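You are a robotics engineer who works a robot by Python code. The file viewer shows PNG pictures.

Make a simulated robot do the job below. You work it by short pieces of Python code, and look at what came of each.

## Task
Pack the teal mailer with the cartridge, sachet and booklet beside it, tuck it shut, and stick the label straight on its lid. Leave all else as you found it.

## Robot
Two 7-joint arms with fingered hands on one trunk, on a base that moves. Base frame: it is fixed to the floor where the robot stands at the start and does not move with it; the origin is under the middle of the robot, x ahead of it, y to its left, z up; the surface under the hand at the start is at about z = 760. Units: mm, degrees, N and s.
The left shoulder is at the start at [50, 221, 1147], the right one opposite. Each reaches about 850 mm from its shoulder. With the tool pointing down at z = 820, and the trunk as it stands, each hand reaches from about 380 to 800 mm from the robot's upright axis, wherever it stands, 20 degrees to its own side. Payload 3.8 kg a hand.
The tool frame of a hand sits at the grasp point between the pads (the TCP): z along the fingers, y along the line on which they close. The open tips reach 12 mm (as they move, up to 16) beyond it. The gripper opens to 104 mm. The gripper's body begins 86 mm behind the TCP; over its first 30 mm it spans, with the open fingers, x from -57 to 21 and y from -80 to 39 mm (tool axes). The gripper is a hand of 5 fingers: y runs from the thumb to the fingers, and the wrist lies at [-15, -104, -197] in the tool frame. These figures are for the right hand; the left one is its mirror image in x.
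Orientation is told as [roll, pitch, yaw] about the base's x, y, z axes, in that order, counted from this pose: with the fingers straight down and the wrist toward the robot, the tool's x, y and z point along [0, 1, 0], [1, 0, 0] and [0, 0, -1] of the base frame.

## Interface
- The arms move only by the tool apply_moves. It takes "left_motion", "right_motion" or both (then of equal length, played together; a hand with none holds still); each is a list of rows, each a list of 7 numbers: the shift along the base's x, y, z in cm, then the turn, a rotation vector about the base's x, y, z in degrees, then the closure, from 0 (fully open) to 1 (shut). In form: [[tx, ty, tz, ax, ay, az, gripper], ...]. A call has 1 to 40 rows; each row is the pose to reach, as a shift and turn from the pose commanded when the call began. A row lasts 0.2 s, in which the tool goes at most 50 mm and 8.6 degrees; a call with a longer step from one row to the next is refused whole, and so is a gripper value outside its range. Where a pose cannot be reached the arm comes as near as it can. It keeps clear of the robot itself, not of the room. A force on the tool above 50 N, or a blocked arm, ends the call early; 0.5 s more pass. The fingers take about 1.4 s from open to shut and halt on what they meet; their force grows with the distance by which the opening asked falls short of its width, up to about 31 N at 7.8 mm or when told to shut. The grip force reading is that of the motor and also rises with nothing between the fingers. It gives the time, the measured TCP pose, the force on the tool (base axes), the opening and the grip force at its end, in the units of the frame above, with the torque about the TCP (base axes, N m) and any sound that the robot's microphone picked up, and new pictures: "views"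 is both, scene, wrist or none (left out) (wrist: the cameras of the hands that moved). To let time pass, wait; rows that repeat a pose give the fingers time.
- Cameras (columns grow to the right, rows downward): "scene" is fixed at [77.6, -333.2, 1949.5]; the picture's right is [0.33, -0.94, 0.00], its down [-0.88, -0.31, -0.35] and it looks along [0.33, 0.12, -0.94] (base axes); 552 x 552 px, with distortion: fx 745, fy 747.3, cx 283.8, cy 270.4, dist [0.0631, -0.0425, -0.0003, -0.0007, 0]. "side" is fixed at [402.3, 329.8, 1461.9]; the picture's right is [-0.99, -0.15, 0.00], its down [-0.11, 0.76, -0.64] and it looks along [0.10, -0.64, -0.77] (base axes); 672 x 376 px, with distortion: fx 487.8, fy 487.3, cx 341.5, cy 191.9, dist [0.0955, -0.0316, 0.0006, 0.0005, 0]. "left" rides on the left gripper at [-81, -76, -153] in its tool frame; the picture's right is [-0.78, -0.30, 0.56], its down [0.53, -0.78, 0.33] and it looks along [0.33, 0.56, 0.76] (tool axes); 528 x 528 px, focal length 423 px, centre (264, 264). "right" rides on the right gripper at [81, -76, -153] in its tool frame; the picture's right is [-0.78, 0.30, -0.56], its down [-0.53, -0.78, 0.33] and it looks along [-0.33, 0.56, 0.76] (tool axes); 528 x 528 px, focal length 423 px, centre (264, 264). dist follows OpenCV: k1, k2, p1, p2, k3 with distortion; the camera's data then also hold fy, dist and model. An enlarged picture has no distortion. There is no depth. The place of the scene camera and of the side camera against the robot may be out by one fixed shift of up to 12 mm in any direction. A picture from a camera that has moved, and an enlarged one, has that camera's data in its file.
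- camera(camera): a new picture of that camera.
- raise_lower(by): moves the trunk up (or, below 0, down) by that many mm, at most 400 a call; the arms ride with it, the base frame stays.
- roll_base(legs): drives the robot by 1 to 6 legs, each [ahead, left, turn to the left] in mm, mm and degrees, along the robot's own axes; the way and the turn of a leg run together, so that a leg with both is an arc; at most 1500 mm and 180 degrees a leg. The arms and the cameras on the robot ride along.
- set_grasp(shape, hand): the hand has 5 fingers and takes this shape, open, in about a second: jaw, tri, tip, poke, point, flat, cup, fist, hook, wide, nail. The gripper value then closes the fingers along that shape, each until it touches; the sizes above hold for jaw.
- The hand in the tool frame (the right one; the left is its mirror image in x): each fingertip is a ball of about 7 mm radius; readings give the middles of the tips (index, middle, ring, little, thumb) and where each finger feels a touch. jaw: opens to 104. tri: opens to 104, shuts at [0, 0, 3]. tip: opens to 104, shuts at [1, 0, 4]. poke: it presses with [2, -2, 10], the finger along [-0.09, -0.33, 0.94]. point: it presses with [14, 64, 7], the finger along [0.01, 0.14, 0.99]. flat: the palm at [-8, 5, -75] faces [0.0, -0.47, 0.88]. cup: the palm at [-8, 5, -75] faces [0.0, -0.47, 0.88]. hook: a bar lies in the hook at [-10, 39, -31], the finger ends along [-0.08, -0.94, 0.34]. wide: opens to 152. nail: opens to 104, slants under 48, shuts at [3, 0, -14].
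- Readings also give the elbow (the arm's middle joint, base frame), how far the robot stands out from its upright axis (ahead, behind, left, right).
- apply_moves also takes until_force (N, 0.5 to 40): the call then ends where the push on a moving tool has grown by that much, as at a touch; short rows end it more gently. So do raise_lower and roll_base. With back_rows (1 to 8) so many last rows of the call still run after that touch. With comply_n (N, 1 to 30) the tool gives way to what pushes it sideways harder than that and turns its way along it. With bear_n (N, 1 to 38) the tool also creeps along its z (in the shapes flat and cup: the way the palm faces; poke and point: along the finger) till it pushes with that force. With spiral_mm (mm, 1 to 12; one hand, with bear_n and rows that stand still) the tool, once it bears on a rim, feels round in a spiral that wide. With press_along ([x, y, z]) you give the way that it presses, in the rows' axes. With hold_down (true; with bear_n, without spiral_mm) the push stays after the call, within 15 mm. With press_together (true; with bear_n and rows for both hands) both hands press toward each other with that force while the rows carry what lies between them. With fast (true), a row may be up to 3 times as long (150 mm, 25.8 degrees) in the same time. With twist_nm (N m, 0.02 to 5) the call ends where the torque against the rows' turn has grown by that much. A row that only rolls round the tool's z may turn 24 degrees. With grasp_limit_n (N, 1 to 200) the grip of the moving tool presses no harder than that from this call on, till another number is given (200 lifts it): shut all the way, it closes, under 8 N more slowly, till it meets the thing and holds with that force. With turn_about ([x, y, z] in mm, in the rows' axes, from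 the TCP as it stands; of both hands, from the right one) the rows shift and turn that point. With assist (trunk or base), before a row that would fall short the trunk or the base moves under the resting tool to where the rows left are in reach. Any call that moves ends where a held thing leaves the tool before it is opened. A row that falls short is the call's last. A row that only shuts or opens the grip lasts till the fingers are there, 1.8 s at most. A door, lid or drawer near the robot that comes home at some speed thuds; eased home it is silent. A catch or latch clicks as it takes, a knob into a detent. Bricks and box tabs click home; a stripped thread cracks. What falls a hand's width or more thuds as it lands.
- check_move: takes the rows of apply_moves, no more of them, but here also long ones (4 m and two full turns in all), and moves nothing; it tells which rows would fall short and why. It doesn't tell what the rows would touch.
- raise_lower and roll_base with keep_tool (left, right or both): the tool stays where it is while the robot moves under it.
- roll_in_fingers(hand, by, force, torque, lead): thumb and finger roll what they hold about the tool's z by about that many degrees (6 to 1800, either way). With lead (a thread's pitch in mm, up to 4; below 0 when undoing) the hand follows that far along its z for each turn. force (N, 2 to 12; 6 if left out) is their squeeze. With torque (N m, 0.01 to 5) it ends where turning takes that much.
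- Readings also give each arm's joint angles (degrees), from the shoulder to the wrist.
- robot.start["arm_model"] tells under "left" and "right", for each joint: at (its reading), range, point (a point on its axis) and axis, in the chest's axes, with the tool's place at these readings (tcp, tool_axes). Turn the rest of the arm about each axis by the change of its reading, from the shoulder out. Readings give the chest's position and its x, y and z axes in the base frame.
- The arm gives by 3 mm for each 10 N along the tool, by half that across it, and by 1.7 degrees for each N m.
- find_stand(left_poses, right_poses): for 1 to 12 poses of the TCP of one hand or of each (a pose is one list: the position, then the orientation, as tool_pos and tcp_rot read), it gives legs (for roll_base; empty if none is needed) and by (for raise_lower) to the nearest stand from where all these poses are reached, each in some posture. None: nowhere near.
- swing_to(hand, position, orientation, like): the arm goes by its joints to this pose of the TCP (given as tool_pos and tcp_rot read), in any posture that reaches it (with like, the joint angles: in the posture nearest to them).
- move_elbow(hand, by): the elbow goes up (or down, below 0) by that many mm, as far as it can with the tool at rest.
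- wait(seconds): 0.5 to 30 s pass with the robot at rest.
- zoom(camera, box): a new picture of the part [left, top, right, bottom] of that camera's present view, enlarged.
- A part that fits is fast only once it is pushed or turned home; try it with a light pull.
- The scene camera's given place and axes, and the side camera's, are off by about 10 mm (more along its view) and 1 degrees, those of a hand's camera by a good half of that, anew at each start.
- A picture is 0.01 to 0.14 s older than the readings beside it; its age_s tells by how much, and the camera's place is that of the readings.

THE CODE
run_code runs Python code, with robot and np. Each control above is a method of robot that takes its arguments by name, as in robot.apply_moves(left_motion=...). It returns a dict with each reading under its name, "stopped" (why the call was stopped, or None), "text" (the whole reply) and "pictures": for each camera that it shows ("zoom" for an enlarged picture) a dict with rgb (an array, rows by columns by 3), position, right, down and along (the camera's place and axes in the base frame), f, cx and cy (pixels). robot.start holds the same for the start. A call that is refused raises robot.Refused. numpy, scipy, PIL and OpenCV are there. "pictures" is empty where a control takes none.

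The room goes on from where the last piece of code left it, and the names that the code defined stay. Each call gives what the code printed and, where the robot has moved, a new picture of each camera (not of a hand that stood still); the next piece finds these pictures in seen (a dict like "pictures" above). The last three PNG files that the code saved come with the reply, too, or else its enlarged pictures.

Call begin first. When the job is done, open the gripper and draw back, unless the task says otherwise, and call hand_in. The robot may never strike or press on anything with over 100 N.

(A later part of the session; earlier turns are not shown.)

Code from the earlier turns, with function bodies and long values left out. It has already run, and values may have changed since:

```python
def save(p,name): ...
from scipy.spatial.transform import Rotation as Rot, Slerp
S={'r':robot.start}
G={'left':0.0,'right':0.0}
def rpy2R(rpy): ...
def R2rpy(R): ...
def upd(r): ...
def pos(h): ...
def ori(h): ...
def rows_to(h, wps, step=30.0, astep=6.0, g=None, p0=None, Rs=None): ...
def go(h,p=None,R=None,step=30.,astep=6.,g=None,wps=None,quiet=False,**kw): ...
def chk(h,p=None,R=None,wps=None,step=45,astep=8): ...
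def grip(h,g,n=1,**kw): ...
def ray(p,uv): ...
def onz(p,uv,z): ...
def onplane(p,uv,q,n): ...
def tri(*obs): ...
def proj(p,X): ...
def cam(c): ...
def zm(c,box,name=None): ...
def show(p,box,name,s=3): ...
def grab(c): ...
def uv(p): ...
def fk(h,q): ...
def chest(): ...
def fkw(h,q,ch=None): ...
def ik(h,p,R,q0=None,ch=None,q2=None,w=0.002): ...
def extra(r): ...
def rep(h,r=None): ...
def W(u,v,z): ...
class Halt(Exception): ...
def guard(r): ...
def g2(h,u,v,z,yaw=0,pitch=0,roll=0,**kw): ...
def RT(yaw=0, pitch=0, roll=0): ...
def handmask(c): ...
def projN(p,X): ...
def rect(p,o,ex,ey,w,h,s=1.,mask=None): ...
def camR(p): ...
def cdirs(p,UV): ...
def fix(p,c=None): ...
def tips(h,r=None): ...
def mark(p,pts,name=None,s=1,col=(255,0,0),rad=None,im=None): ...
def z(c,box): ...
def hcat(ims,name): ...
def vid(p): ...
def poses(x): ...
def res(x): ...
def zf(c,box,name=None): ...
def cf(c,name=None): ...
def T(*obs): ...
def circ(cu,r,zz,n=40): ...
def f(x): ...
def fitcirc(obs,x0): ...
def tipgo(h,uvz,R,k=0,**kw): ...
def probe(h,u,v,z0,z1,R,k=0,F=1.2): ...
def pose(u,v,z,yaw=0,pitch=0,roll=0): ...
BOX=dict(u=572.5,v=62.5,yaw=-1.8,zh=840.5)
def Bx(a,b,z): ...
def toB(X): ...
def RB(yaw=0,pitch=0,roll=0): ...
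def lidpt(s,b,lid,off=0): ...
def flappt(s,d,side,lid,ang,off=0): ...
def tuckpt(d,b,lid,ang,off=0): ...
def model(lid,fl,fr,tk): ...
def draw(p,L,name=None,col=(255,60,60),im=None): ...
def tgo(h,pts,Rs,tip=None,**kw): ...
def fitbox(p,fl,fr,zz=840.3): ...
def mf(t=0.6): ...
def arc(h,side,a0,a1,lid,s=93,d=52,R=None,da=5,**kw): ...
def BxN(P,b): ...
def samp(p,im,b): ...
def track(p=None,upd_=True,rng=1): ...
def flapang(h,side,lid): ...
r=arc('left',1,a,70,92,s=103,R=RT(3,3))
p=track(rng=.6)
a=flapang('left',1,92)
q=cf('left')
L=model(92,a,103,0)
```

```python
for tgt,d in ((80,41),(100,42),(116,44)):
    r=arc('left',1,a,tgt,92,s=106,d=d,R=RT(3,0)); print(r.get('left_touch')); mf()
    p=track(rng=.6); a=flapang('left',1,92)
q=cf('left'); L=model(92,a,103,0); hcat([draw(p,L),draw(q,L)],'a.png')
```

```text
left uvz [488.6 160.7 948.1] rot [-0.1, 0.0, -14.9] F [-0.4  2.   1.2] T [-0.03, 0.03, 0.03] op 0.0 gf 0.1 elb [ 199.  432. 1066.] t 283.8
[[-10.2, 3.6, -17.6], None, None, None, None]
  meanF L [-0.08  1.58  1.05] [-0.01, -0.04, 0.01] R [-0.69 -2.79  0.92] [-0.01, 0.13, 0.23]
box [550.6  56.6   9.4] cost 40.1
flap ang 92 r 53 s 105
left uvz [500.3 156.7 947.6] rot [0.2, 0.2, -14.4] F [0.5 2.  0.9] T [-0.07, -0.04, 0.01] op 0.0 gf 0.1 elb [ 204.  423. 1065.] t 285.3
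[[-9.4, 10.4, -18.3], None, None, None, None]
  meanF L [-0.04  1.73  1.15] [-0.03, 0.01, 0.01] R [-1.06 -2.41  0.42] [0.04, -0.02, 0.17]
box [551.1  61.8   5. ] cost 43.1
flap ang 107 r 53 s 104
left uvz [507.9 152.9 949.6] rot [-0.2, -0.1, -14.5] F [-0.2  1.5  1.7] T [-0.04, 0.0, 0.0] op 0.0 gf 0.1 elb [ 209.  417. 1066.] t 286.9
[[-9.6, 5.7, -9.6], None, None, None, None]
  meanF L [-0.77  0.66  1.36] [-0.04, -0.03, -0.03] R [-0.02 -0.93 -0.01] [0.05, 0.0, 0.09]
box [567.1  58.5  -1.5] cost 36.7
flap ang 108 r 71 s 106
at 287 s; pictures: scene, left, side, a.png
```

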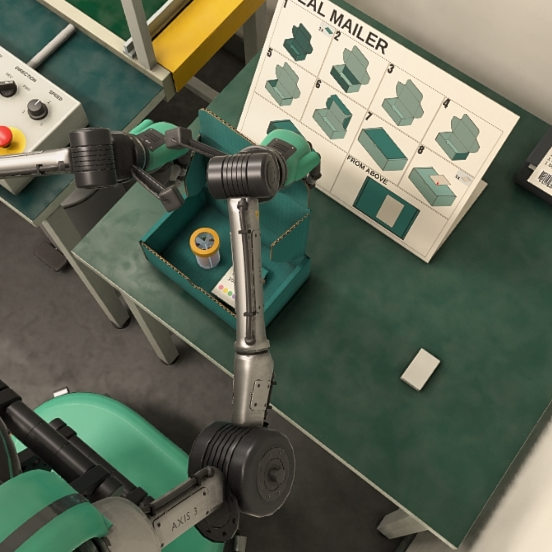

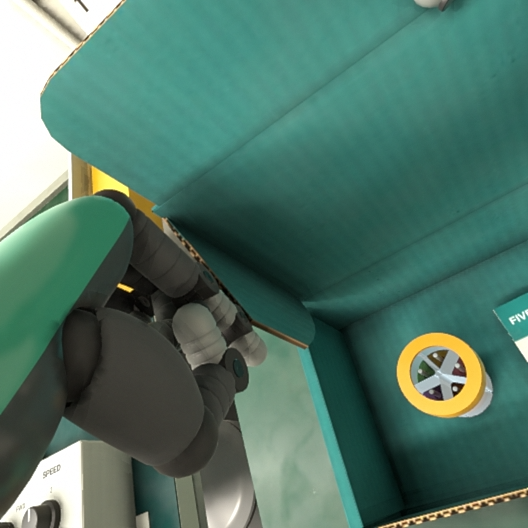

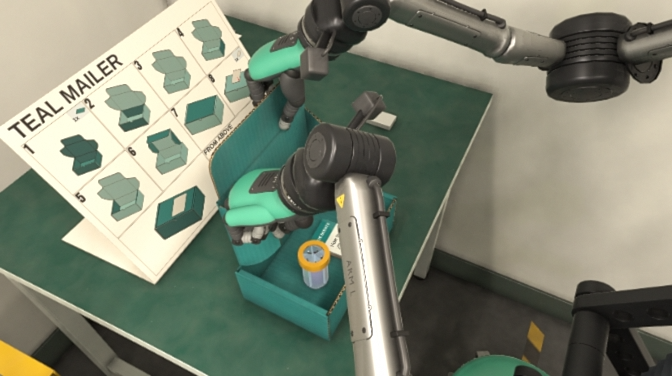

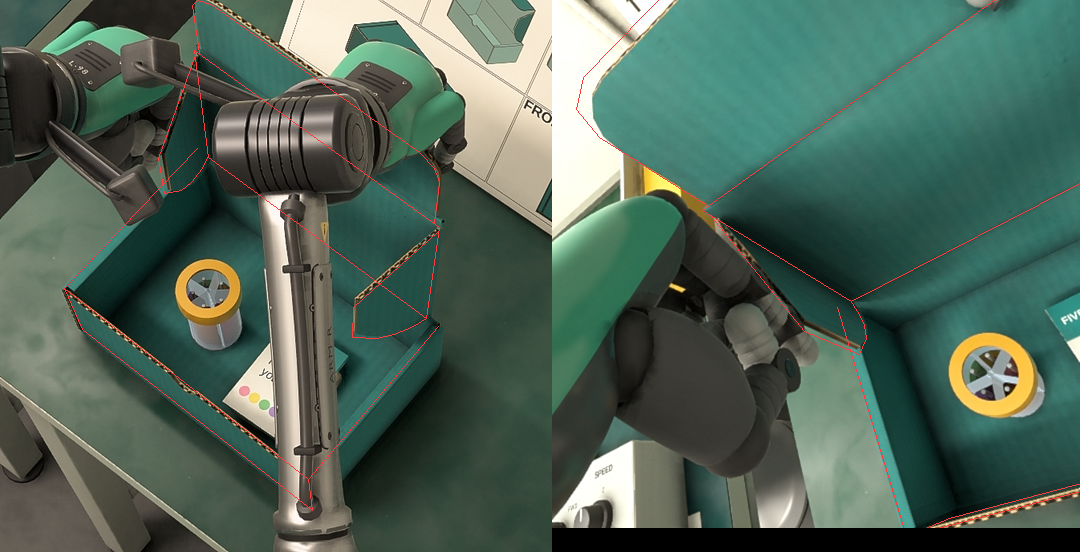

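```python
print('cartridge',toB(onz(p,(208,287),836.5)))
guard(tgo('left',[flappt(106,62,1,92,85,8.5),flappt(106,62,1,92,55,8.5),(-70,175,960)],RT(3,0),step=10)); mf()
Rp=RB(-10,-45)
guard(tgo('left',[(-70,178,950)],Rp))
p=track(rng=.5); q=cf('left'); L=model(91.5,72,103,0); hcat([draw(p,L),draw(q,L)],'a.png')
```

```text
cartridge [-79.31  36.54 836.5 ]
left uvz [506.4 239.7 960.5] rot [0.5, -0.2, -14.4] F [-0.4 -0.2 -0.5] T [0.0, 0.02, 0.0] op 0.0 gf 0.0 elb [ 178.  478. 1084.] t 290.9
  meanF L [0.09 0.14 0.31] [-0.02, -0.01, 0.01] R [-0.39 -0.1  -0.05] [0.02, 0.0, 0.01]
left uvz [501.7 239.  951.6] rot [-0.3, -44.8, -29.2] F [ 0.5  0.4 -0.6] T [0.0, -0.01, 0.03] op 0.0 gf 0.0 elb [  56.  517. 1070.] t 293.6
box [569.2  59.9  -0.9] cost 27.9
at 294 s; pictures: scene, left, side, a.png
```

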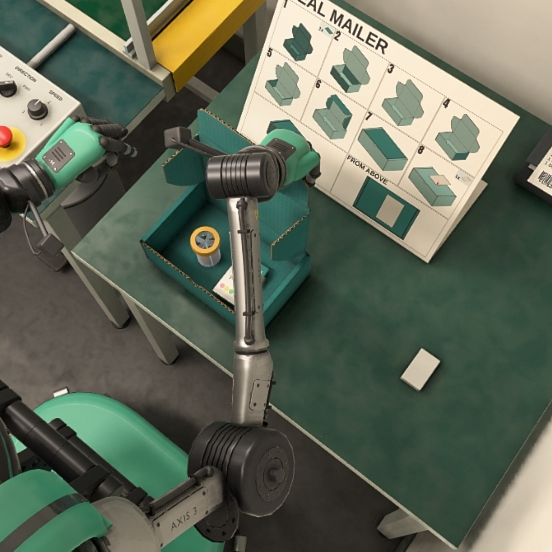

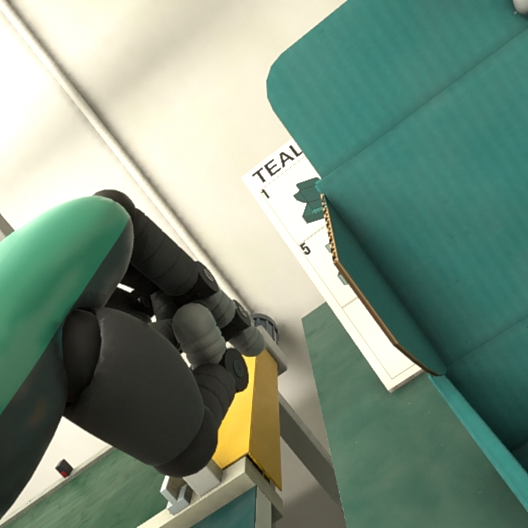

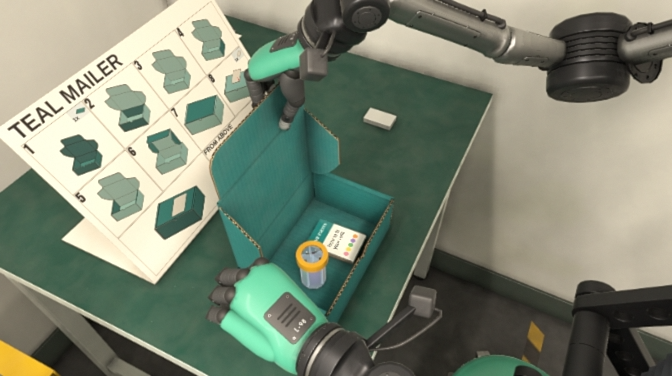

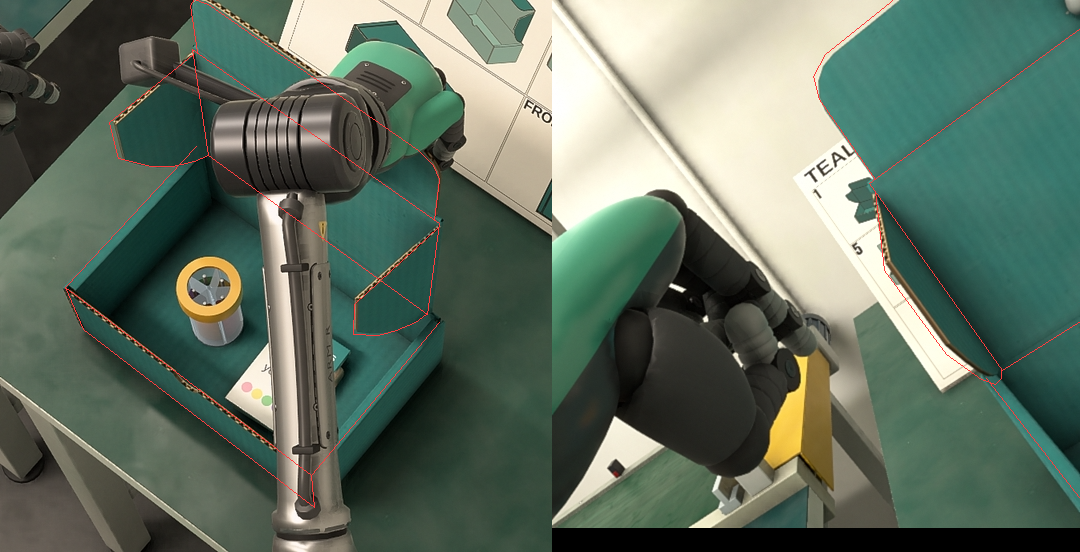

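```python
guard(tgo('left',[flappt(96,50,1,91.5,60,8.5)],Rp,step=12)); a=flapang('left',1,91.5)
for tgt in (100,122,140):
    r=arc('left',1,a,tgt,91.5,s=96,d=50,R=Rp); print(r.get('left_touch')); mf()
    p=track(rng=.5); a=flapang('left',1,91.5)
q=cf('left'); L=model(91.5,a,103,0); hcat([draw(p,L),draw(q,L)],'a.png')
```

```text
left uvz [532.8 198.1 939.5] rot [0.3, -45.0, -29.5] F [-0.7  0.5 -0.3] T [0.02, 0.02, 0.03] op 0.0 gf 0.1 elb [  84.  480. 1038.] t 295.0
flap ang 60 r 51 s 96
left uvz [521.6 167.7 941. ] rot [0.2, -45.1, -29.0] F [-0.1  0.8 -0.1] T [0.0, 0.03, 0.01] op 0.0 gf 0.0 elb [  88.  461. 1025.] t 297.0
[[-7.7, 9.7, -14.2], None, None, None, None]
  meanF L [-0.15  1.02 -0.11] [-0.03, 0.03, -0.04] R [-0.03 -0.56 -0.04] [-0.06, -0.01, 0.01]
box [567.2  58.2   1. ] cost 35.0
flap ang 96 r 47 s 96
left uvz [520.2 144.1 940.6] rot [-0.1, -45.4, -29.2] F [-0.6  1.3 -0.2] T [0.06, -0.01, -0.03] op 0.0 gf 0.1 elb [  95.  447. 1017.] t 299.3
[[-7.3, -5.5, 9.3], None, None, None, None]
  meanF L [-0.82  1.42 -0.01] [0.03, 0.0, -0.01] R [ 0.49 -1.55 -0.02] [0.0, 0.02, 0.02]
box [567.3  57.2   0.4] cost 34.3
flap ang 119 r 56 s 96
left uvz [533.2 131.2 940.2] rot [-0.1, -44.6, -28.6] F [-1.2  1.7 -1.3] T [0.05, 0.02, 0.04] op 0.0 gf 0.0 elb [ 108.  432. 1011.] t 301.4
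[[-4.6, 3.9, 11.1], None, None, None, None]
  meanF L [-1.18  2.86 -0.22] [0.02, 0.04, 0.03] R [ 1.13 -2.94  0.09] [-0.04, 0.0, -0.01]
box [570.6  56.4  -1.7] cost 31.2
flap ang 138 r 53 s 96
at 302 s; pictures: scene, left, side, a.png
```

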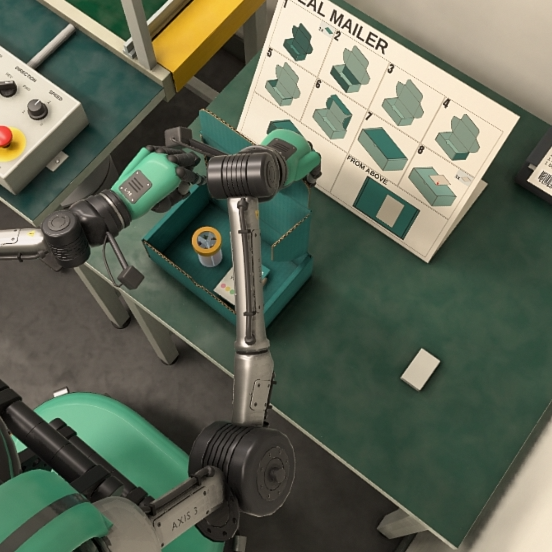

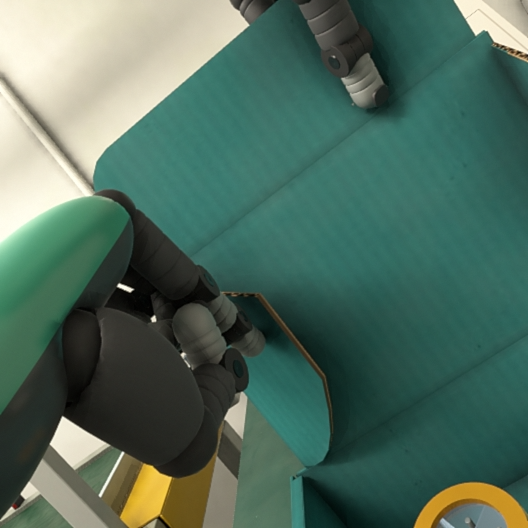

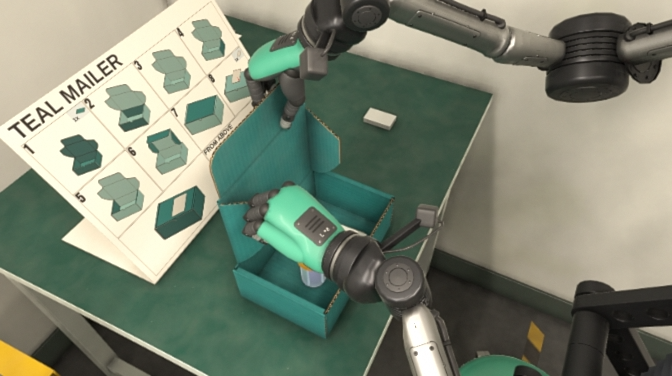

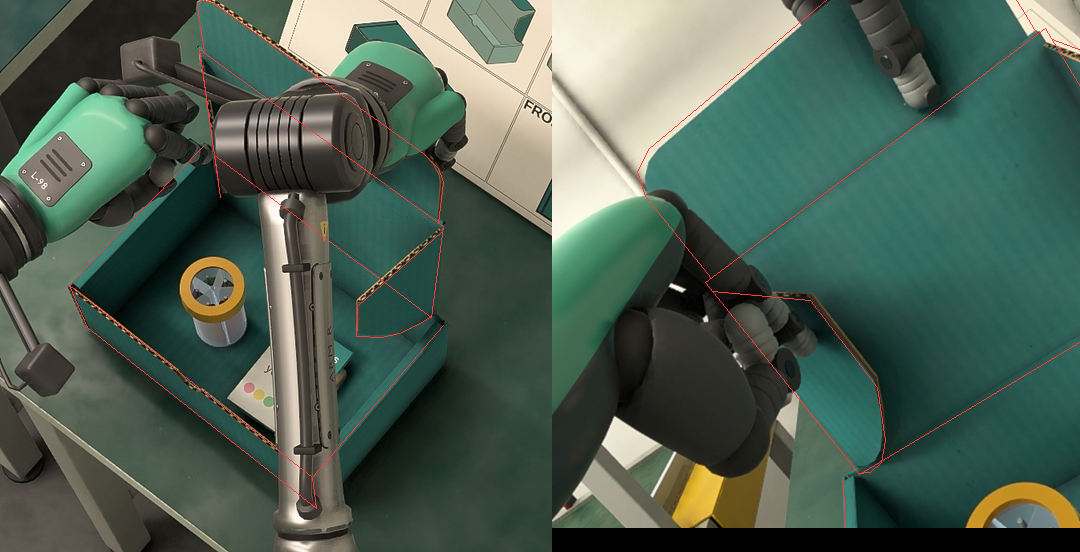

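```python
r=arc('left',1,a,88,91.5,s=96,d=54,R=Rp)
guard(tgo('left',[(-80,150,940)],Rp))
r=grip('right',0.6)
p=track(rng=.4)
Rh=RB(-50,-40)
guard(tgo('left',[(-80,140,900),(-80,122,875)],Rh))
p=track(rng=.3);q=cf('left'); s_=cf('side'); L=model(90.5,101,103,0); hcat([draw(p,L),draw(q,L)],'a.png')
```

```text
left uvz [522.4 173.6 940.1] rot [0.2, -44.8, -29.5] F [-0.2  0.9  0.5] T [0.03, 0.05, -0.02] op 0.0 gf 0.0 elb [  87.  467. 1027.] t 304.5
left uvz [494.7 212.3 942.3] rot [-0.2, -45.1, -29.1] F [ 1.   0.3 -0.1] T [0.0, 0.0, 0.02] op 0.0 gf 0.0 elb [  56.  497. 1046.] t 305.5
right uvz [576.7  15.7 999. ] rot [-0.1, 0.0, -9.4] F [-0.  -0.3 -0.3] T [0.03, 0.0, 0.02] op 41.3 gf 0.0 elb [ 230. -200. 1070.] t 307.1
box [573.5  58.5  -1.1] cost 30.4
left uvz [493.6 183.2 878.8] rot [0.1, -40.2, -68.5] F [ 0.   0.9 -0.2] T [0.01, -0.01, 0.0] op 0.0 gf 0.1 elb [  95.  498. 1056.] t 309.3
box [573.4  58.6  -1.1] cost 33.3
at 309 s; pictures: scene, right, left, side, a.png
```

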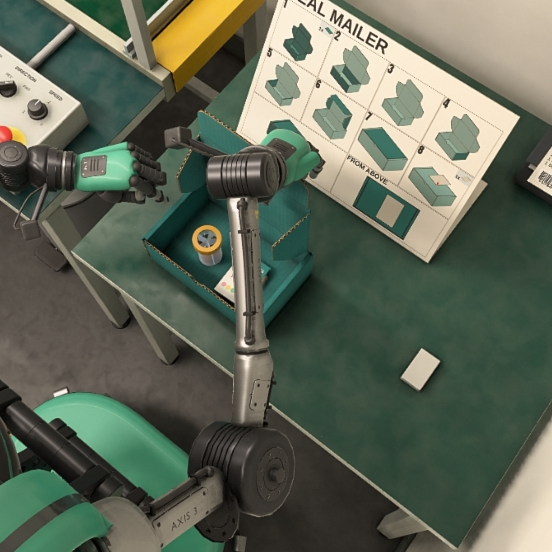

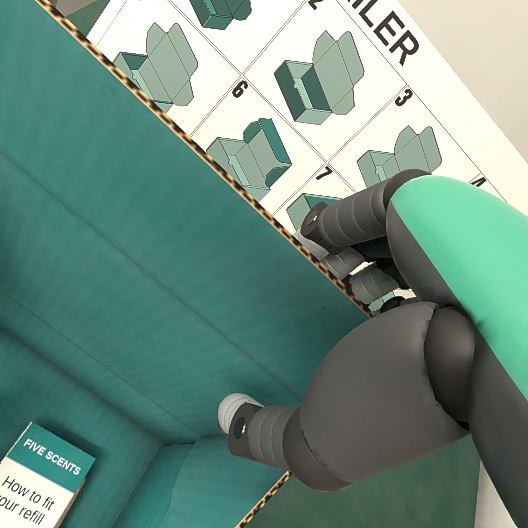

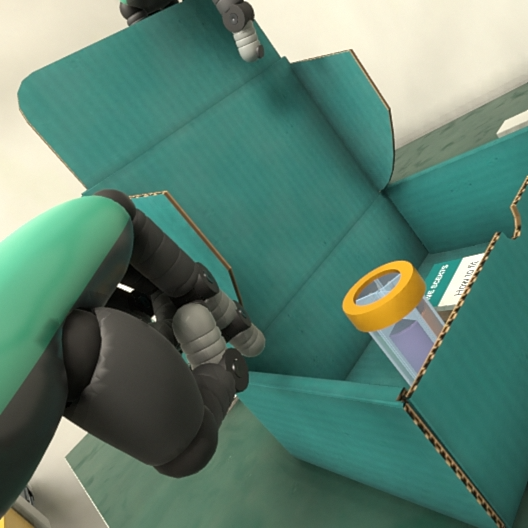

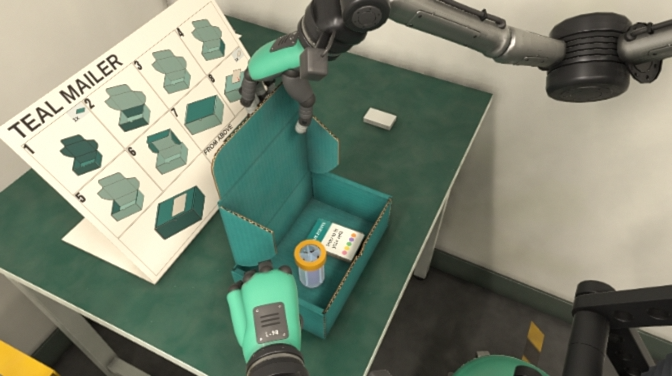

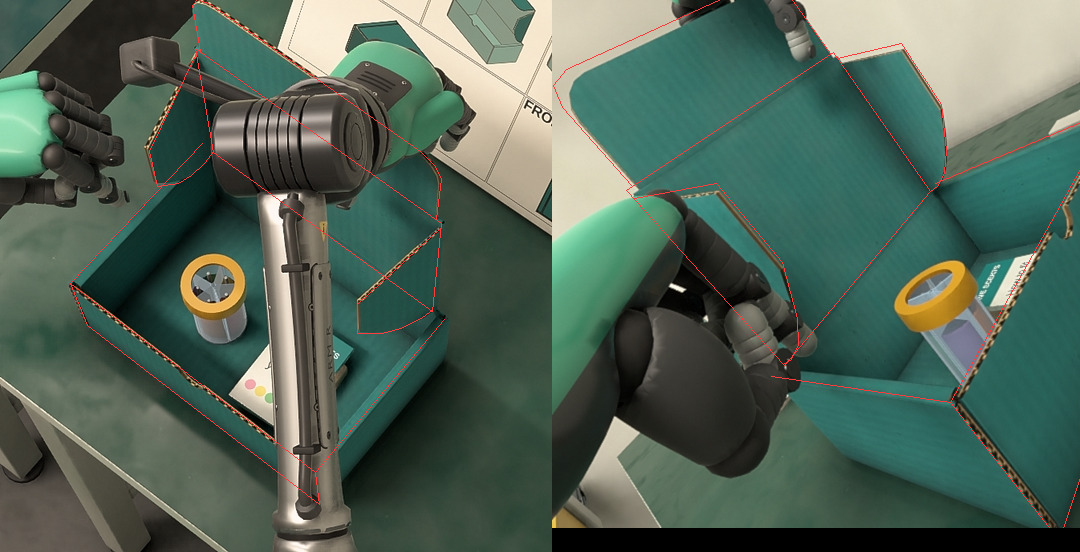

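```python
guard(tgo('left',[(-80,114,862)],Rh,step=8))
r=tgo('left',[(-80,114,840)],Rh,step=2,until_force=2); print(toB(tips('left')[0]))
r=upd(robot.apply_moves(left_motion=[[0,0,0,0,0,0,0]]*6,bear_n=10,press_along=[0,0,-1],hold_down=True)); rep('left'); print(toB(tips('left')[0]),r['left_fingertips'][0],r.get('left_touch'))
mf()
def pinchpose(phi,lid,b=-15,d=55,pitch=None,yaw=4):
    psi=90-lid+phi; pitch=-psi if pitch is None else pitch
    R=RB(0,pitch)@Rot.from_euler('z',-yaw,degrees=True).as_matrix()
    return Bx(*tuckpt(d,b,lid,phi))-R@np.array([0,-3.5,3.5]),R
wps=[pinchpose(ph,90,pitch=-min(ph,60+.55*(ph-60))) for ph in range(0,116,10)]
chk('right',wps=wps)
q0=S['r']['right_joint angles']
for w_ in wps[::2]+wps[-1:]:
    q0,e,pts=ik('right',*w_,q0=q0); print(q0.round(),round(e,1),uv(pts[3]).round(),uv(pts[5]).round())
```

```text
left uvz [494.6 177.5 860.9] rot [-0.1, -39.9, -68.8] F [-0.4 -0.8  0.8] T [-0.01, 0.02, 0.0] op 0.0 gf 0.1 elb [  99.  488. 1050.] t 310.5
left uvz [494.9 177.  847.7] rot [0.1, -40.0, -68.8] F [0.1 0.3 1. ] T [-0.03, -0.02, -0.02] op 0.0 gf 0.0 elb [  97.  483. 1043.] t 312.9
  >> stopped in row 10 (left hand): the force on the tool changed by as much as was asked; the commanded pose now lies on the row's line, as far along as the tool got
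[-80.91 114.48 845.63]
left uvz [495.5 174.9 847.2] rot [0.1, -40.2, -68.8] F [0.6 1.5 9.9] T [-0.04, 0.03, 0.01] op 0.0 gf 0.1 elb [  96.  477. 1041.] t 314.6
[-79.5  110.77 847.12] [-2.2, 2.6, 2.3] [[-2.1, -1.1, 7.5], None, None, None, None]
  meanF L [ 0.38  0.66 10.18] [-0.05, 0.04, 0.0] R [ 0.23 -0.15  0.01] [0.01, -0.02, 0.0]
every row is in reach
right fingertips at the last pose, as now bent (base frame): [[515.0, -107.0, 997.0], [509.0, -123.0, 999.0], [500.0, -137.0, 1000.0], [484.0, -148.0, 1003.0], [508.0, -115.0, 941.0]]
[ 51.   9. -38.  90.  16. -92.  35.] 0.0 [ 255. -170. 1088.] [ 473.   23. 1241.]
[ 39.  17. -44. 108.  -1. -81.  44.] 0.0 [ 209. -209. 1049.] [ 392.   25. 1192.]
[ 29.  24. -51. 116. -27. -67.  58.] 0.0 [ 161. -240. 1025.] [ 332.   26. 1117.]
[ 25.  29. -61. 111. -61. -61.  84.] 0.0 [ 137. -258. 1021.] [ 302.   27. 1027.]
[ 25.  29. -68. 102. -80. -65. 101.] 0.0 [ 136. -256. 1020.] [296.  27. 966.]
[ 28.  25. -73.  88. -95. -73. 115.] 0.0 [ 147. -239. 1017.] [306.  26. 905.]
[  29.   22.  -75.   80. -100.  -78.  121.] 0.0 [ 154. -224. 1015.] [316.  26. 876.]
at 315 s; pictures: scene, left, side
```

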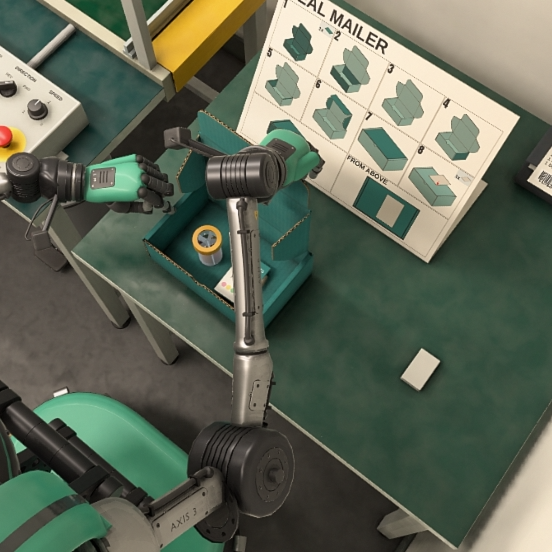

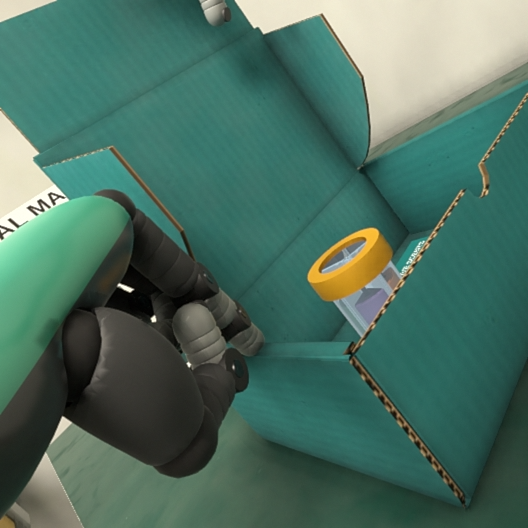

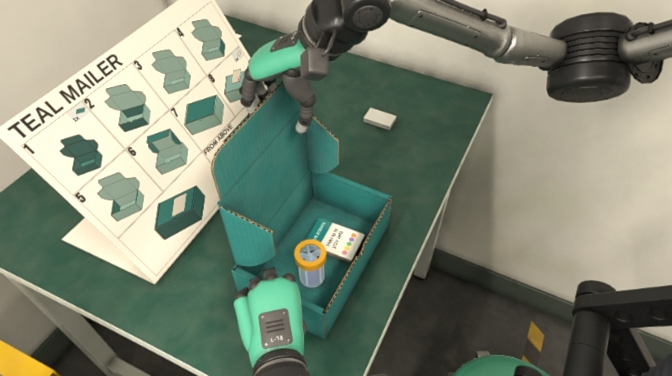

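```python
w0=pinchpose(0,90.3)
guard(go('right',*w0,step=12))
r=grip('right',1.0,grasp_limit_n=22); print([toB(t) for t in tips('right')])
def pp(ph,lid=90): return pinchpose(ph,lid,pitch=-min(ph,60+.55*(ph-60)))
r=go('right',wps=[pp(ph) for ph in range(5,26,5)],until_force=15); mf()
if not r['stopped']:
    r=go('right',wps=[pp(ph) for ph in range(30,51,5)],until_force=15); mf()
p=track(rng=.4);q=cf('left'); s_=cf('side'); L=model(90,100,103,50); hcat([draw(p,L),draw(q,L)],'a.png'); print(S['r'].get('right_touch'))
```

```text
right uvz [ 574.3   43.7 1043.5] rot [-0.3, 0.4, -14.5] F [ 0.4  0.5 -0.3] T [0.02, -0.02, 0.02] op 41.4 gf 0.0 elb [ 259. -183. 1101.] t 316.8
right uvz [ 574.3   43.6 1043. ] rot [-0.3, 0.3, -14.3] F [-0.9  0.   0.3] T [-0.01, -0.03, 0.15] op 0.0 gf 21.9 elb [ 263. -183. 1101.] t 319.3
[array([   4.84,   -9.53, 1038.65]), array([   4.51,  -26.3 , 1039.45]), array([   4.47,  -42.64, 1041.74]), array([   6.96,  -57.42, 1055.11]), array([  -6.79,  -16.12, 1040.14])]
right uvz [ 552.6   43.4 1042.7] rot [-1.4, -24.6, -14.2] F [-0.2 -2.7  3.3] T [-0.08, 0.19, 0.3] op 0.0 gf 22.3 elb [ 210. -234. 1057.] t 320.8
  meanF L [0.83 0.79 9.34] [-0.04, 0.01, -0.01] R [-0.92 -2.62  3.27] [-0.09, 0.2, 0.31]
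right uvz [ 530.8   45.6 1028.3] rot [-4.5, -50.0, -12.8] F [-1.5 -2.2  6.6] T [-0.2, 0.12, 0.24] op 0.0 gf 22.5 elb [ 159. -261. 1032.] t 323.0
  meanF L [ 1.16  0.65 10.92] [-0.05, 0.02, -0.01] R [-1.95 -2.36  7.21] [-0.21, 0.09, 0.21]
box [571.9  57.7  -1.7] cost 32.9
[[1.5, -0.5, 3.2], [-11.2, -0.2, 2.9], [-28.2, -1.8, -0.1], [-43.1, -0.9, -11.7], [-0.8, -2.7, 2.5]]
at 324 s; pictures: scene, right, side, a.png
```

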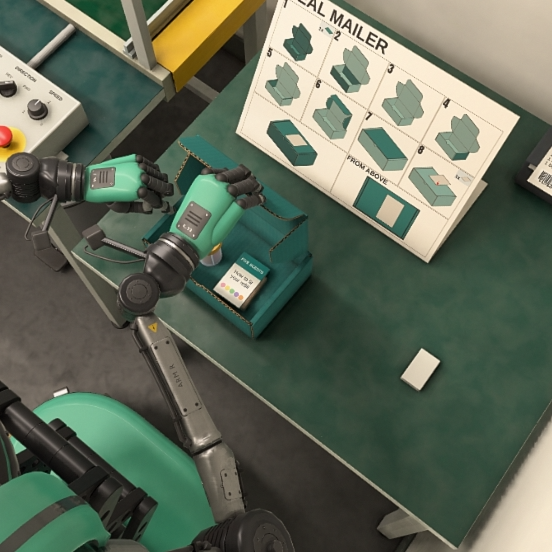

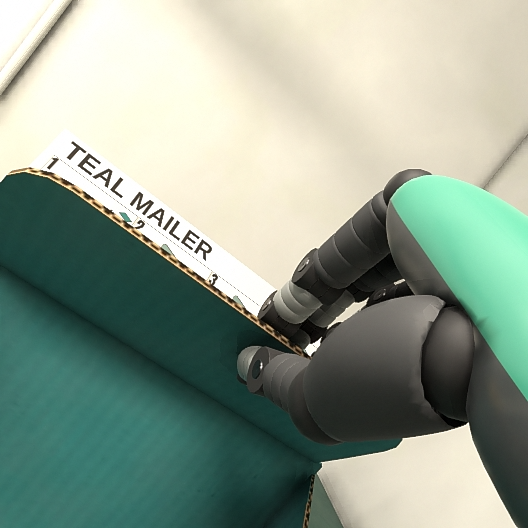

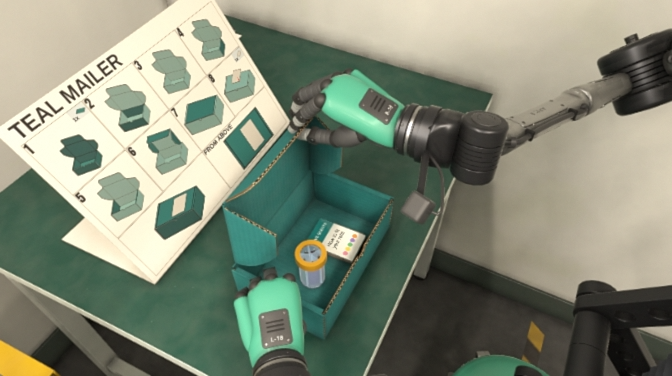

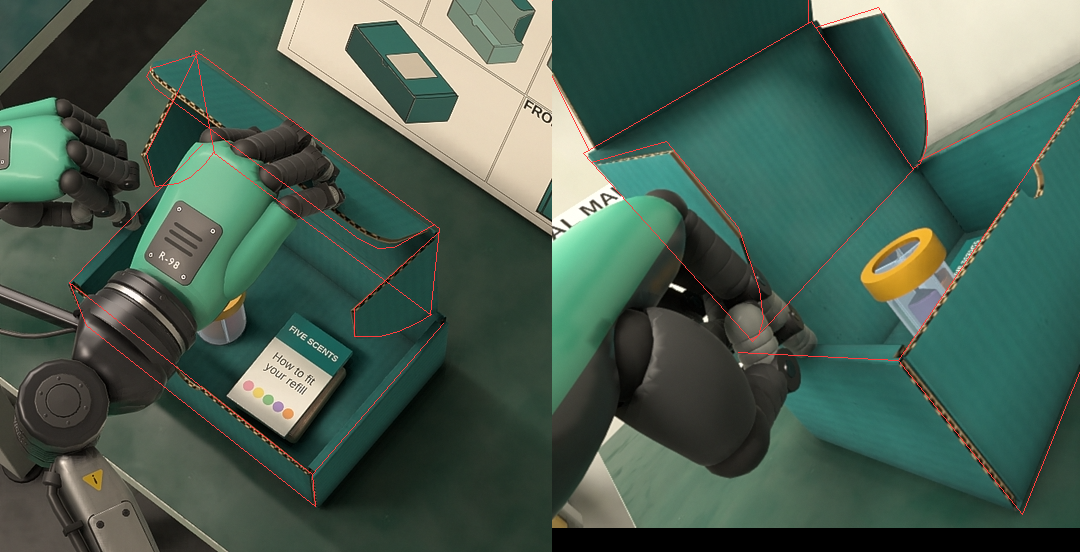

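```python
r=go('right',wps=[pp(ph) for ph in range(55,86,5)],until_force=10); mf()
if not r['stopped']:
    r=go('right',wps=[pp(ph) for ph in range(90,111,5)],until_force=8); mf()
p=track(rng=.3);q=cf('left'); s_=zf('side',[170,90,420,350]); L=model(90,100,103,110); hcat([draw(s_,L),draw(q,L)],'a.png'); print(S['r'].get('right_touch'))
```

```text
right uvz [515.2  42.8 994.5] rot [-13.3, -73.5, -5.9] F [-1.6 -3.3  6.1] T [0.09, -0.13, -0.08] op 0.0 gf 22.4 elb [ 138. -248. 1018.] t 325.7
  meanF L [ 0.05  1.29 10.06] [-0.03, -0.01, -0.04] R [-1.46 -2.37  4.72] [-0.16, -0.02, 0.0]
right uvz [516.2  44.6 969.7] rot [-61.0, -85.0, 42.0] F [-0.2 -1.9  6.5] T [-0.2, -0.15, -0.04] op 0.0 gf 22.1 elb [ 149. -222. 1012.] t 327.8
  meanF L [-1.81  2.63  8.34] [-0.04, -0.01, -0.03] R [-0.81 -0.71  6.04] [-0.22, -0.11, -0.07]
box [572.9  58.1  -1.4] cost 36.6
[[3.7, 0.5, 4.1], [-9.9, 0.3, 7.3], [-25.9, -3.1, 0.8], None, [-0.5, -3.3, 0.6]]
at 328 s; pictures: scene, right, side, a.png
```

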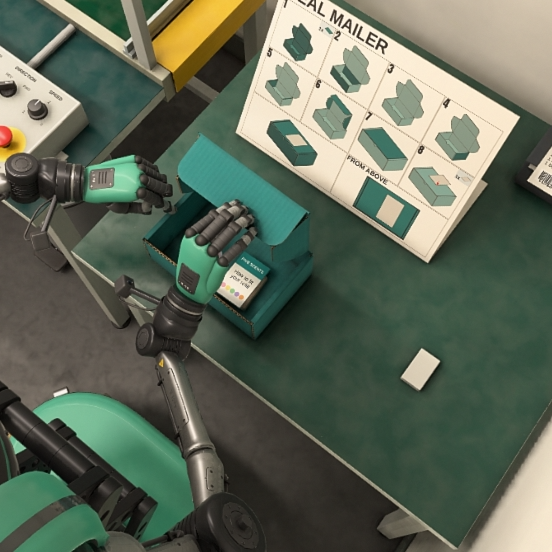

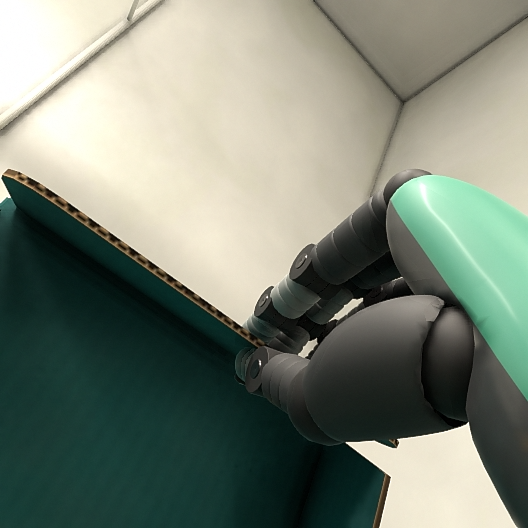

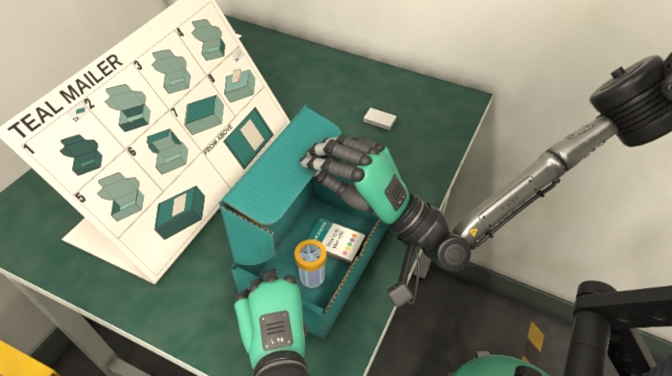

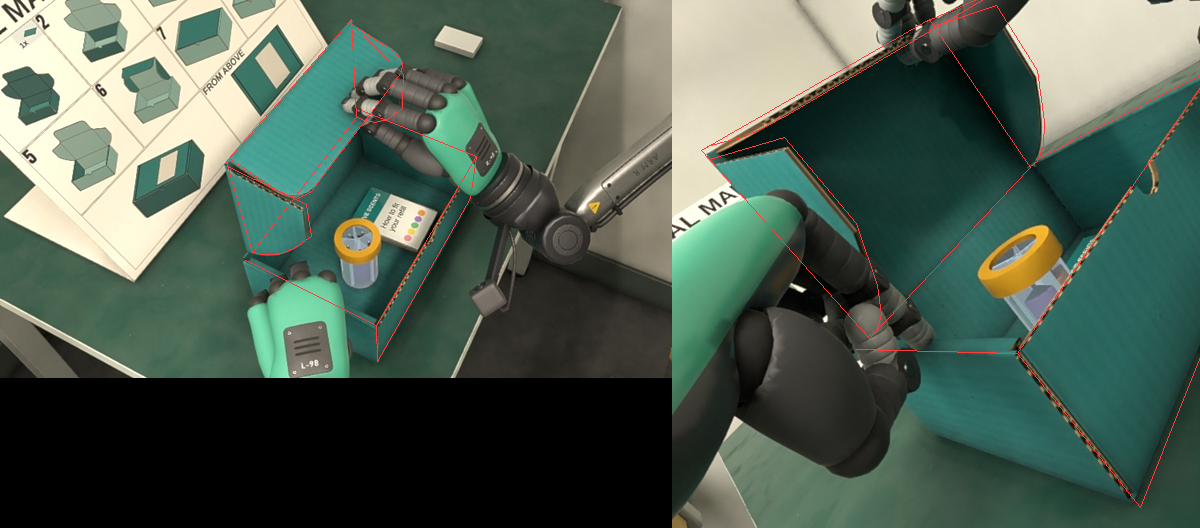

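```python
r=go('right',wps=[pp(ph) for ph in range(105,74,-5)]); mf()
r=grip('right',0.55)
R_=ori('right')
guard(go('right',pos('right')-R_[:,2]*50,step=12))
p=track(rng=.3);q=cf('left'); s_=zf('side',[170,90,420,350]); L=model(90,100,103,72); hcat([draw(s_,L),draw(q,L)],'a.png'); print(S['r']['right_fingertips'])
```

```text
right uvz [ 518.3   44.1 1002. ] rot [-9.5, -67.5, -8.9] F [1.  2.5 1.2] T [-0.09, 0.02, 0.07] op 0.0 gf 22.0 elb [ 133. -254. 1012.] t 330.3
  meanF L [ 0.8  -0.3  10.63] [-0.05, 0.03, 0.0] R [0.37 2.32 0.06] [-0.06, 0.02, 0.0]
right uvz [ 519.7   43.7 1003.4] rot [-9.2, -67.7, -9.4] F [ 1.2 -0.1 -0.8] T [0.0, -0.01, 0.02] op 46.8 gf 0.1 elb [ 133. -254. 1012.] t 332.6
right uvz [ 471.8   45.5 1022.2] rot [-9.2, -67.7, -9.3] F [-0.1 -0.9  0.2] T [0.01, 0.0, -0.01] op 47.0 gf 0.1 elb [ 114. -267. 1014.] t 334.2
box [572.3  57.2  -1.7] cost 38.5
[[5.9, 31.6, 3.2], [-10.8, 30.8, 3.6], [-28.2, 31.3, 0.0], [-43.0, 33.0, -12.2], [-0.2, -31.7, 2.8]]
at 334 s; pictures: scene, right, side, a.png
```

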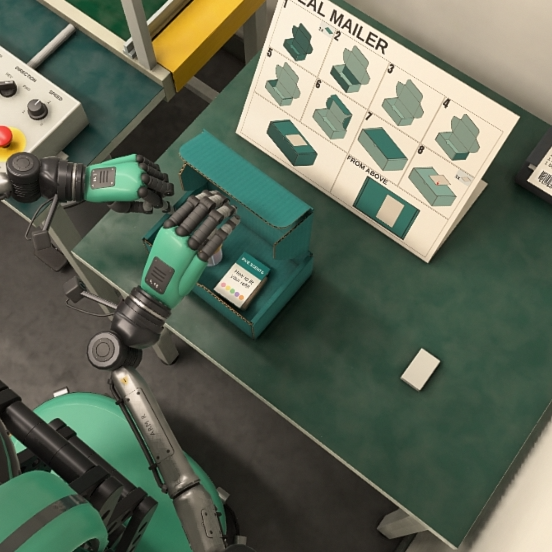

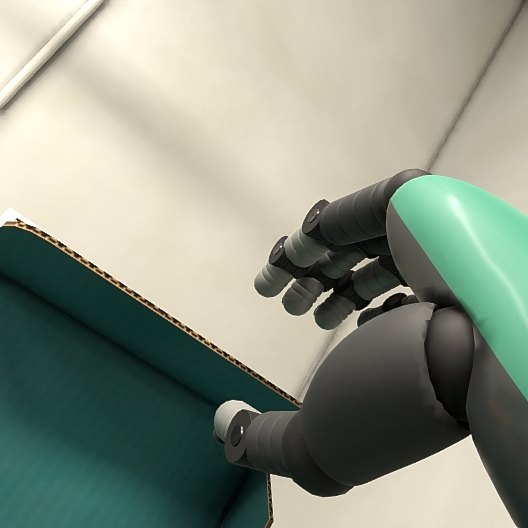

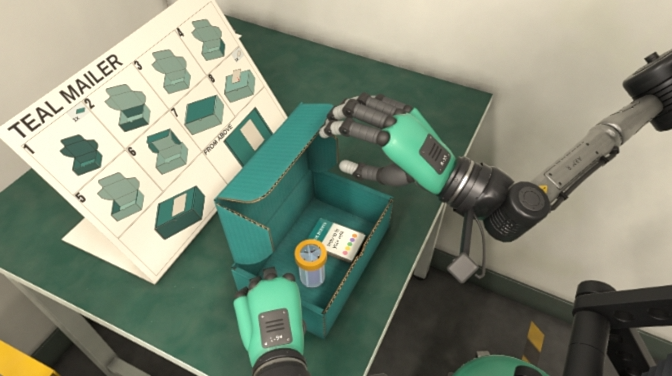

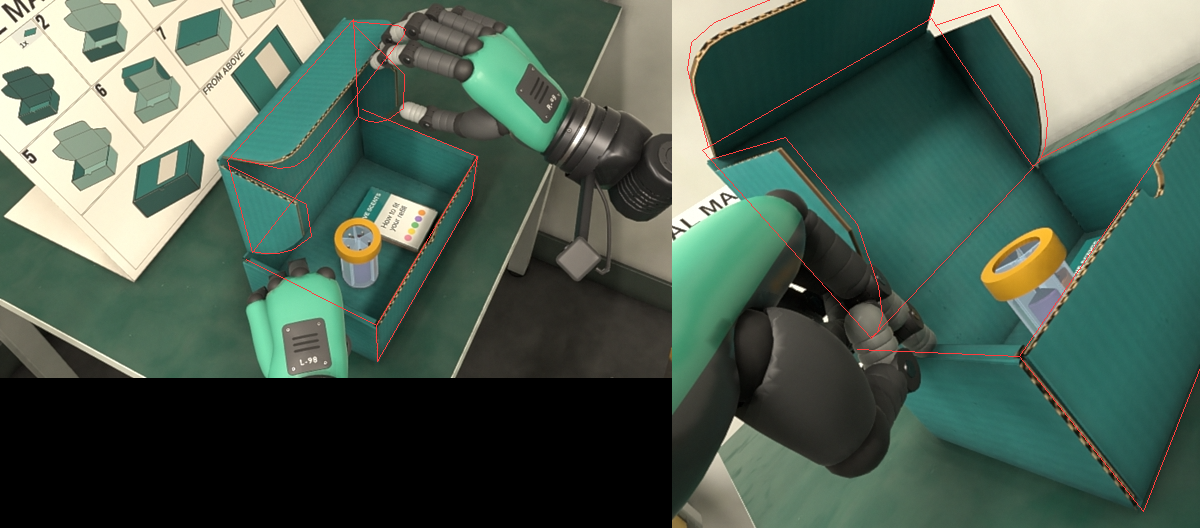

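```python
r=upd(robot.apply_moves(left_motion=[[0,0,0,0,0,0,0]]*4,bear_n=13,press_along=[0,0,-1],hold_down=True)); rep('left'); print(toB(tips('left')[0]))
BT=38
FT=np.array(S['r']['right_fingertips']); TH=FT[4].copy()
def lidcoord(X,lid):
    t=toB(X); l=np.radians(lid); z_=t[2]-BOX['zh']; return np.array([-t[0]*np.cos(l)+z_*np.sin(l),t[1],t[0]*np.sin(l)+z_*np.cos(l)])
def thumbpose(lid,phi,d,pitch,off=8.5,yaw=8):
    R=RB(yaw,pitch); return Bx(*tuckpt(d,BT,lid,phi,off))-R@TH,R
def fclear(pose_,lid):
    P,R=pose_; return [lidcoord(P+R@f,lid)[[0,2]].round(1) for f in FT[:4]]
for lid,phi,d,pt in [(92,76,53,-25),(88,108,49,-25),(45,111,44,-25),(30,111,42,-25),(26,111,42,-25),(22,108,42,-27)]:
    print(lid,phi,fclear(thumbpose(lid,phi,d,pt),lid),tuckpt(72,0,lid,phi).round(1))
P,R=thumbpose(92.5,76,53,-25,off=25)
guard(go('right',pos('right')+W(-15,0,55),step=20))
guard(go('right',P+W(-10,0,20),R,grasp_limit_n=25))
guard(go('right',P,R,step=10)); print(lidcoord(tips('right')[4],92.5))
```

```text
left uvz [493.8 174.9 848. ] rot [0.2, -40.6, -68.8] F [ 0.5 -0.5 13.1] T [-0.03, -0.01, 0.03] op 0.0 gf 0.1 elb [  96.  475. 1038.] t 335.5
[-83.08 112.48 845.76]
92 76 [array([194.4,   5.8]), array([193.8,   7.6]), array([197.3,   8.8]), array([209. ,   6.9])] [ -64.2    0.  1005.3]
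88 108 [array([162.4,   7.8]), array([161.6,   9.5]), array([165.,  11.]), array([176.8,   9.9])] [-72.7   0.  960.8]
45 111 [array([116.1,  14.2]), array([114.4,  15. ]), array([115.9,  18.4]), array([125.3,  25.7])] [-131.8    0.   877.3]
30 111 [array([102.5,   8.7]), array([100.6,   8.9]), array([101.1,  12.6]), array([108.3,  22.1])] [-136.8    0.   841.9]
26 111 [array([99. ,  6.1]), array([97.1,  6.2]), array([97.4,  9.9]), array([103.9,  19.9])] [-136.6    0.   832.3]
22 108 [array([99.6,  4.4]), array([97.6,  4.4]), array([97.8,  8.1]), array([103.9,  18.1])] [-139.5    0.   823. ]
right uvz [ 460.    47.1 1076.3] rot [-9.2, -67.7, -9.4] F [-0.4 -0.2  0.7] T [-0.02, 0.03, 0.02] op 47.0 gf 0.1 elb [ 115. -272. 1019.] t 337.1
right uvz [ 551.3   98.8 1059.2] rot [0.1, -24.8, -11.1] F [ 0.8 -0.4  0.2] T [-0.03, 0.03, -0.03] op 47.0 gf 0.0 elb [ 217. -184. 1050.] t 339.2
right uvz [ 563.3   99.6 1040.4] rot [0.1, -25.0, -11.6] F [-0.8  0.4  0.8] T [0.01, 0.04, 0.0] op 47.0 gf 0.1 elb [ 214. -178. 1042.] t 340.3
[182.15  38.17 -45.56]
at 340 s; pictures: scene, right, side
```

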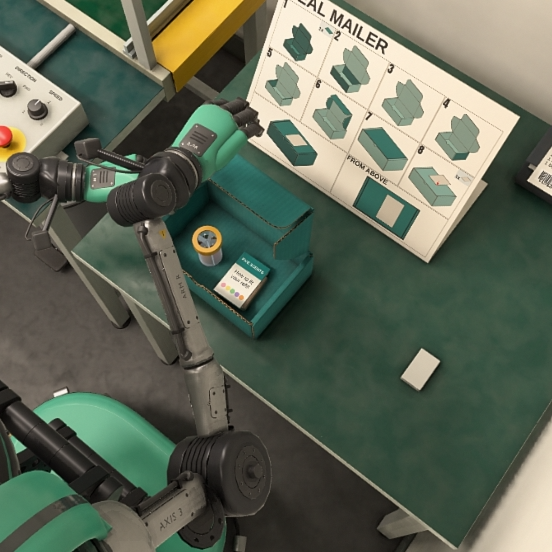

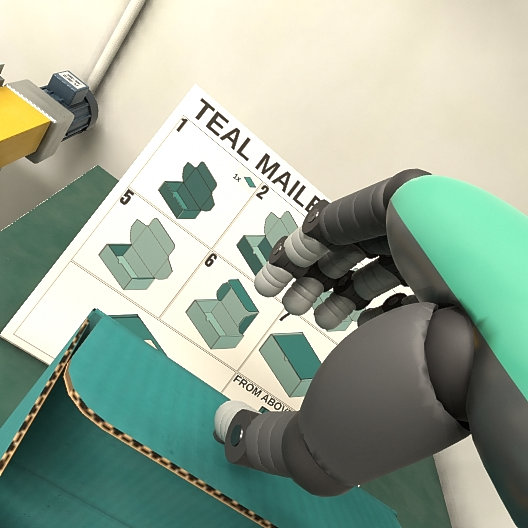

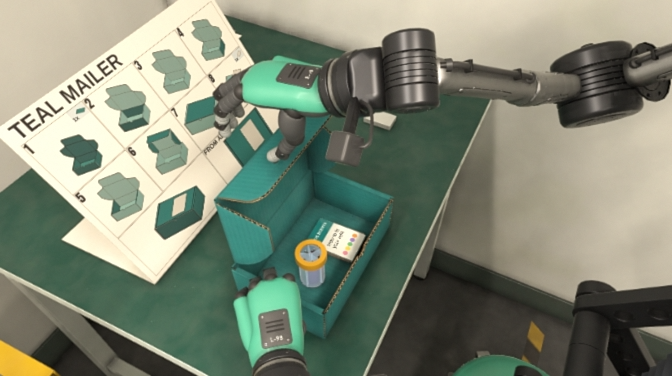

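```python
def dd(lid,phi): return 53-7*np.radians((90-lid+phi)-73.5)
def tp(lid,phi,pitch=-26): return thumbpose(lid,phi,dd(lid,phi),pitch)
def state():
    t=toB(tips('right')[4]); D=np.hypot(t[0],t[2]-BOX['zh']); print('thumb',t.round(1),'D %.1f'%D,S['r'].get('right_touch'),'left tip',toB(tips('left')[0]).round(1))
r=go('right',wps=[tp(92.5,76)]+[tp(92.5-(ph-76)*.12,ph) for ph in range(80,109,4)],until_force=12); mf(); state()
if not r['stopped']:
    r=go('right',wps=[tp(l,min(110,108+(88-l)/4)) for l in np.arange(86,64,-3)],until_force=8); mf(); state()
p=track(rng=.3);q=cf('left'); s_=zf('side',[170,90,420,350]); L=model(65,100,103,110); hcat([draw(s_,L),draw(q,L)],'a.png')
```

```text
right uvz [549.5 100.9 996.2] rot [0.1, -25.7, -11.1] F [-0.7  0.9  3. ] T [0.04, 0.04, -0.02] op 48.0 gf 0.1 elb [ 191. -194. 1029.] t 343.0
  meanF L [ 0.13 -0.54 13.09] [-0.05, 0.0, 0.0] R [-0.28  0.6   3.17] [0.03, 0.06, -0.01]
thumb [-50.3  39.4 979.2] D 147.6 [None, None, None, None, [3.8, -36.0, 12.3]] left tip [-80.4 112.3 844.5]
right uvz [511.4  98.7 977.1] rot [-0.2, -27.3, -11.6] F [ 0.6 -0.   1.5] T [0.03, -0.03, -0.01] op 40.7 gf 7.5 elb [ 165. -202. 1013.] t 346.2
  >> stopped in row 7 (right hand): the force on the tool changed by as much as was asked; the commanded pose now lies on the row's line, as far along as the tool got
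  meanF L [ 0.83 -1.05 13.19] [-0.01, 0.0, 0.0] R [ 0.11 -0.09  2.22] [-0.02, -0.06, -0.05]
thumb [-91.9  35.5 957.9] D 149.0 [None, [-16.6, 28.7, 11.6], None, None, None] left tip [-83.1 114.  842.6]
box [571.8  57.4  -1.5] cost 32.8
at 347 s; pictures: scene, right, side, a.png
```

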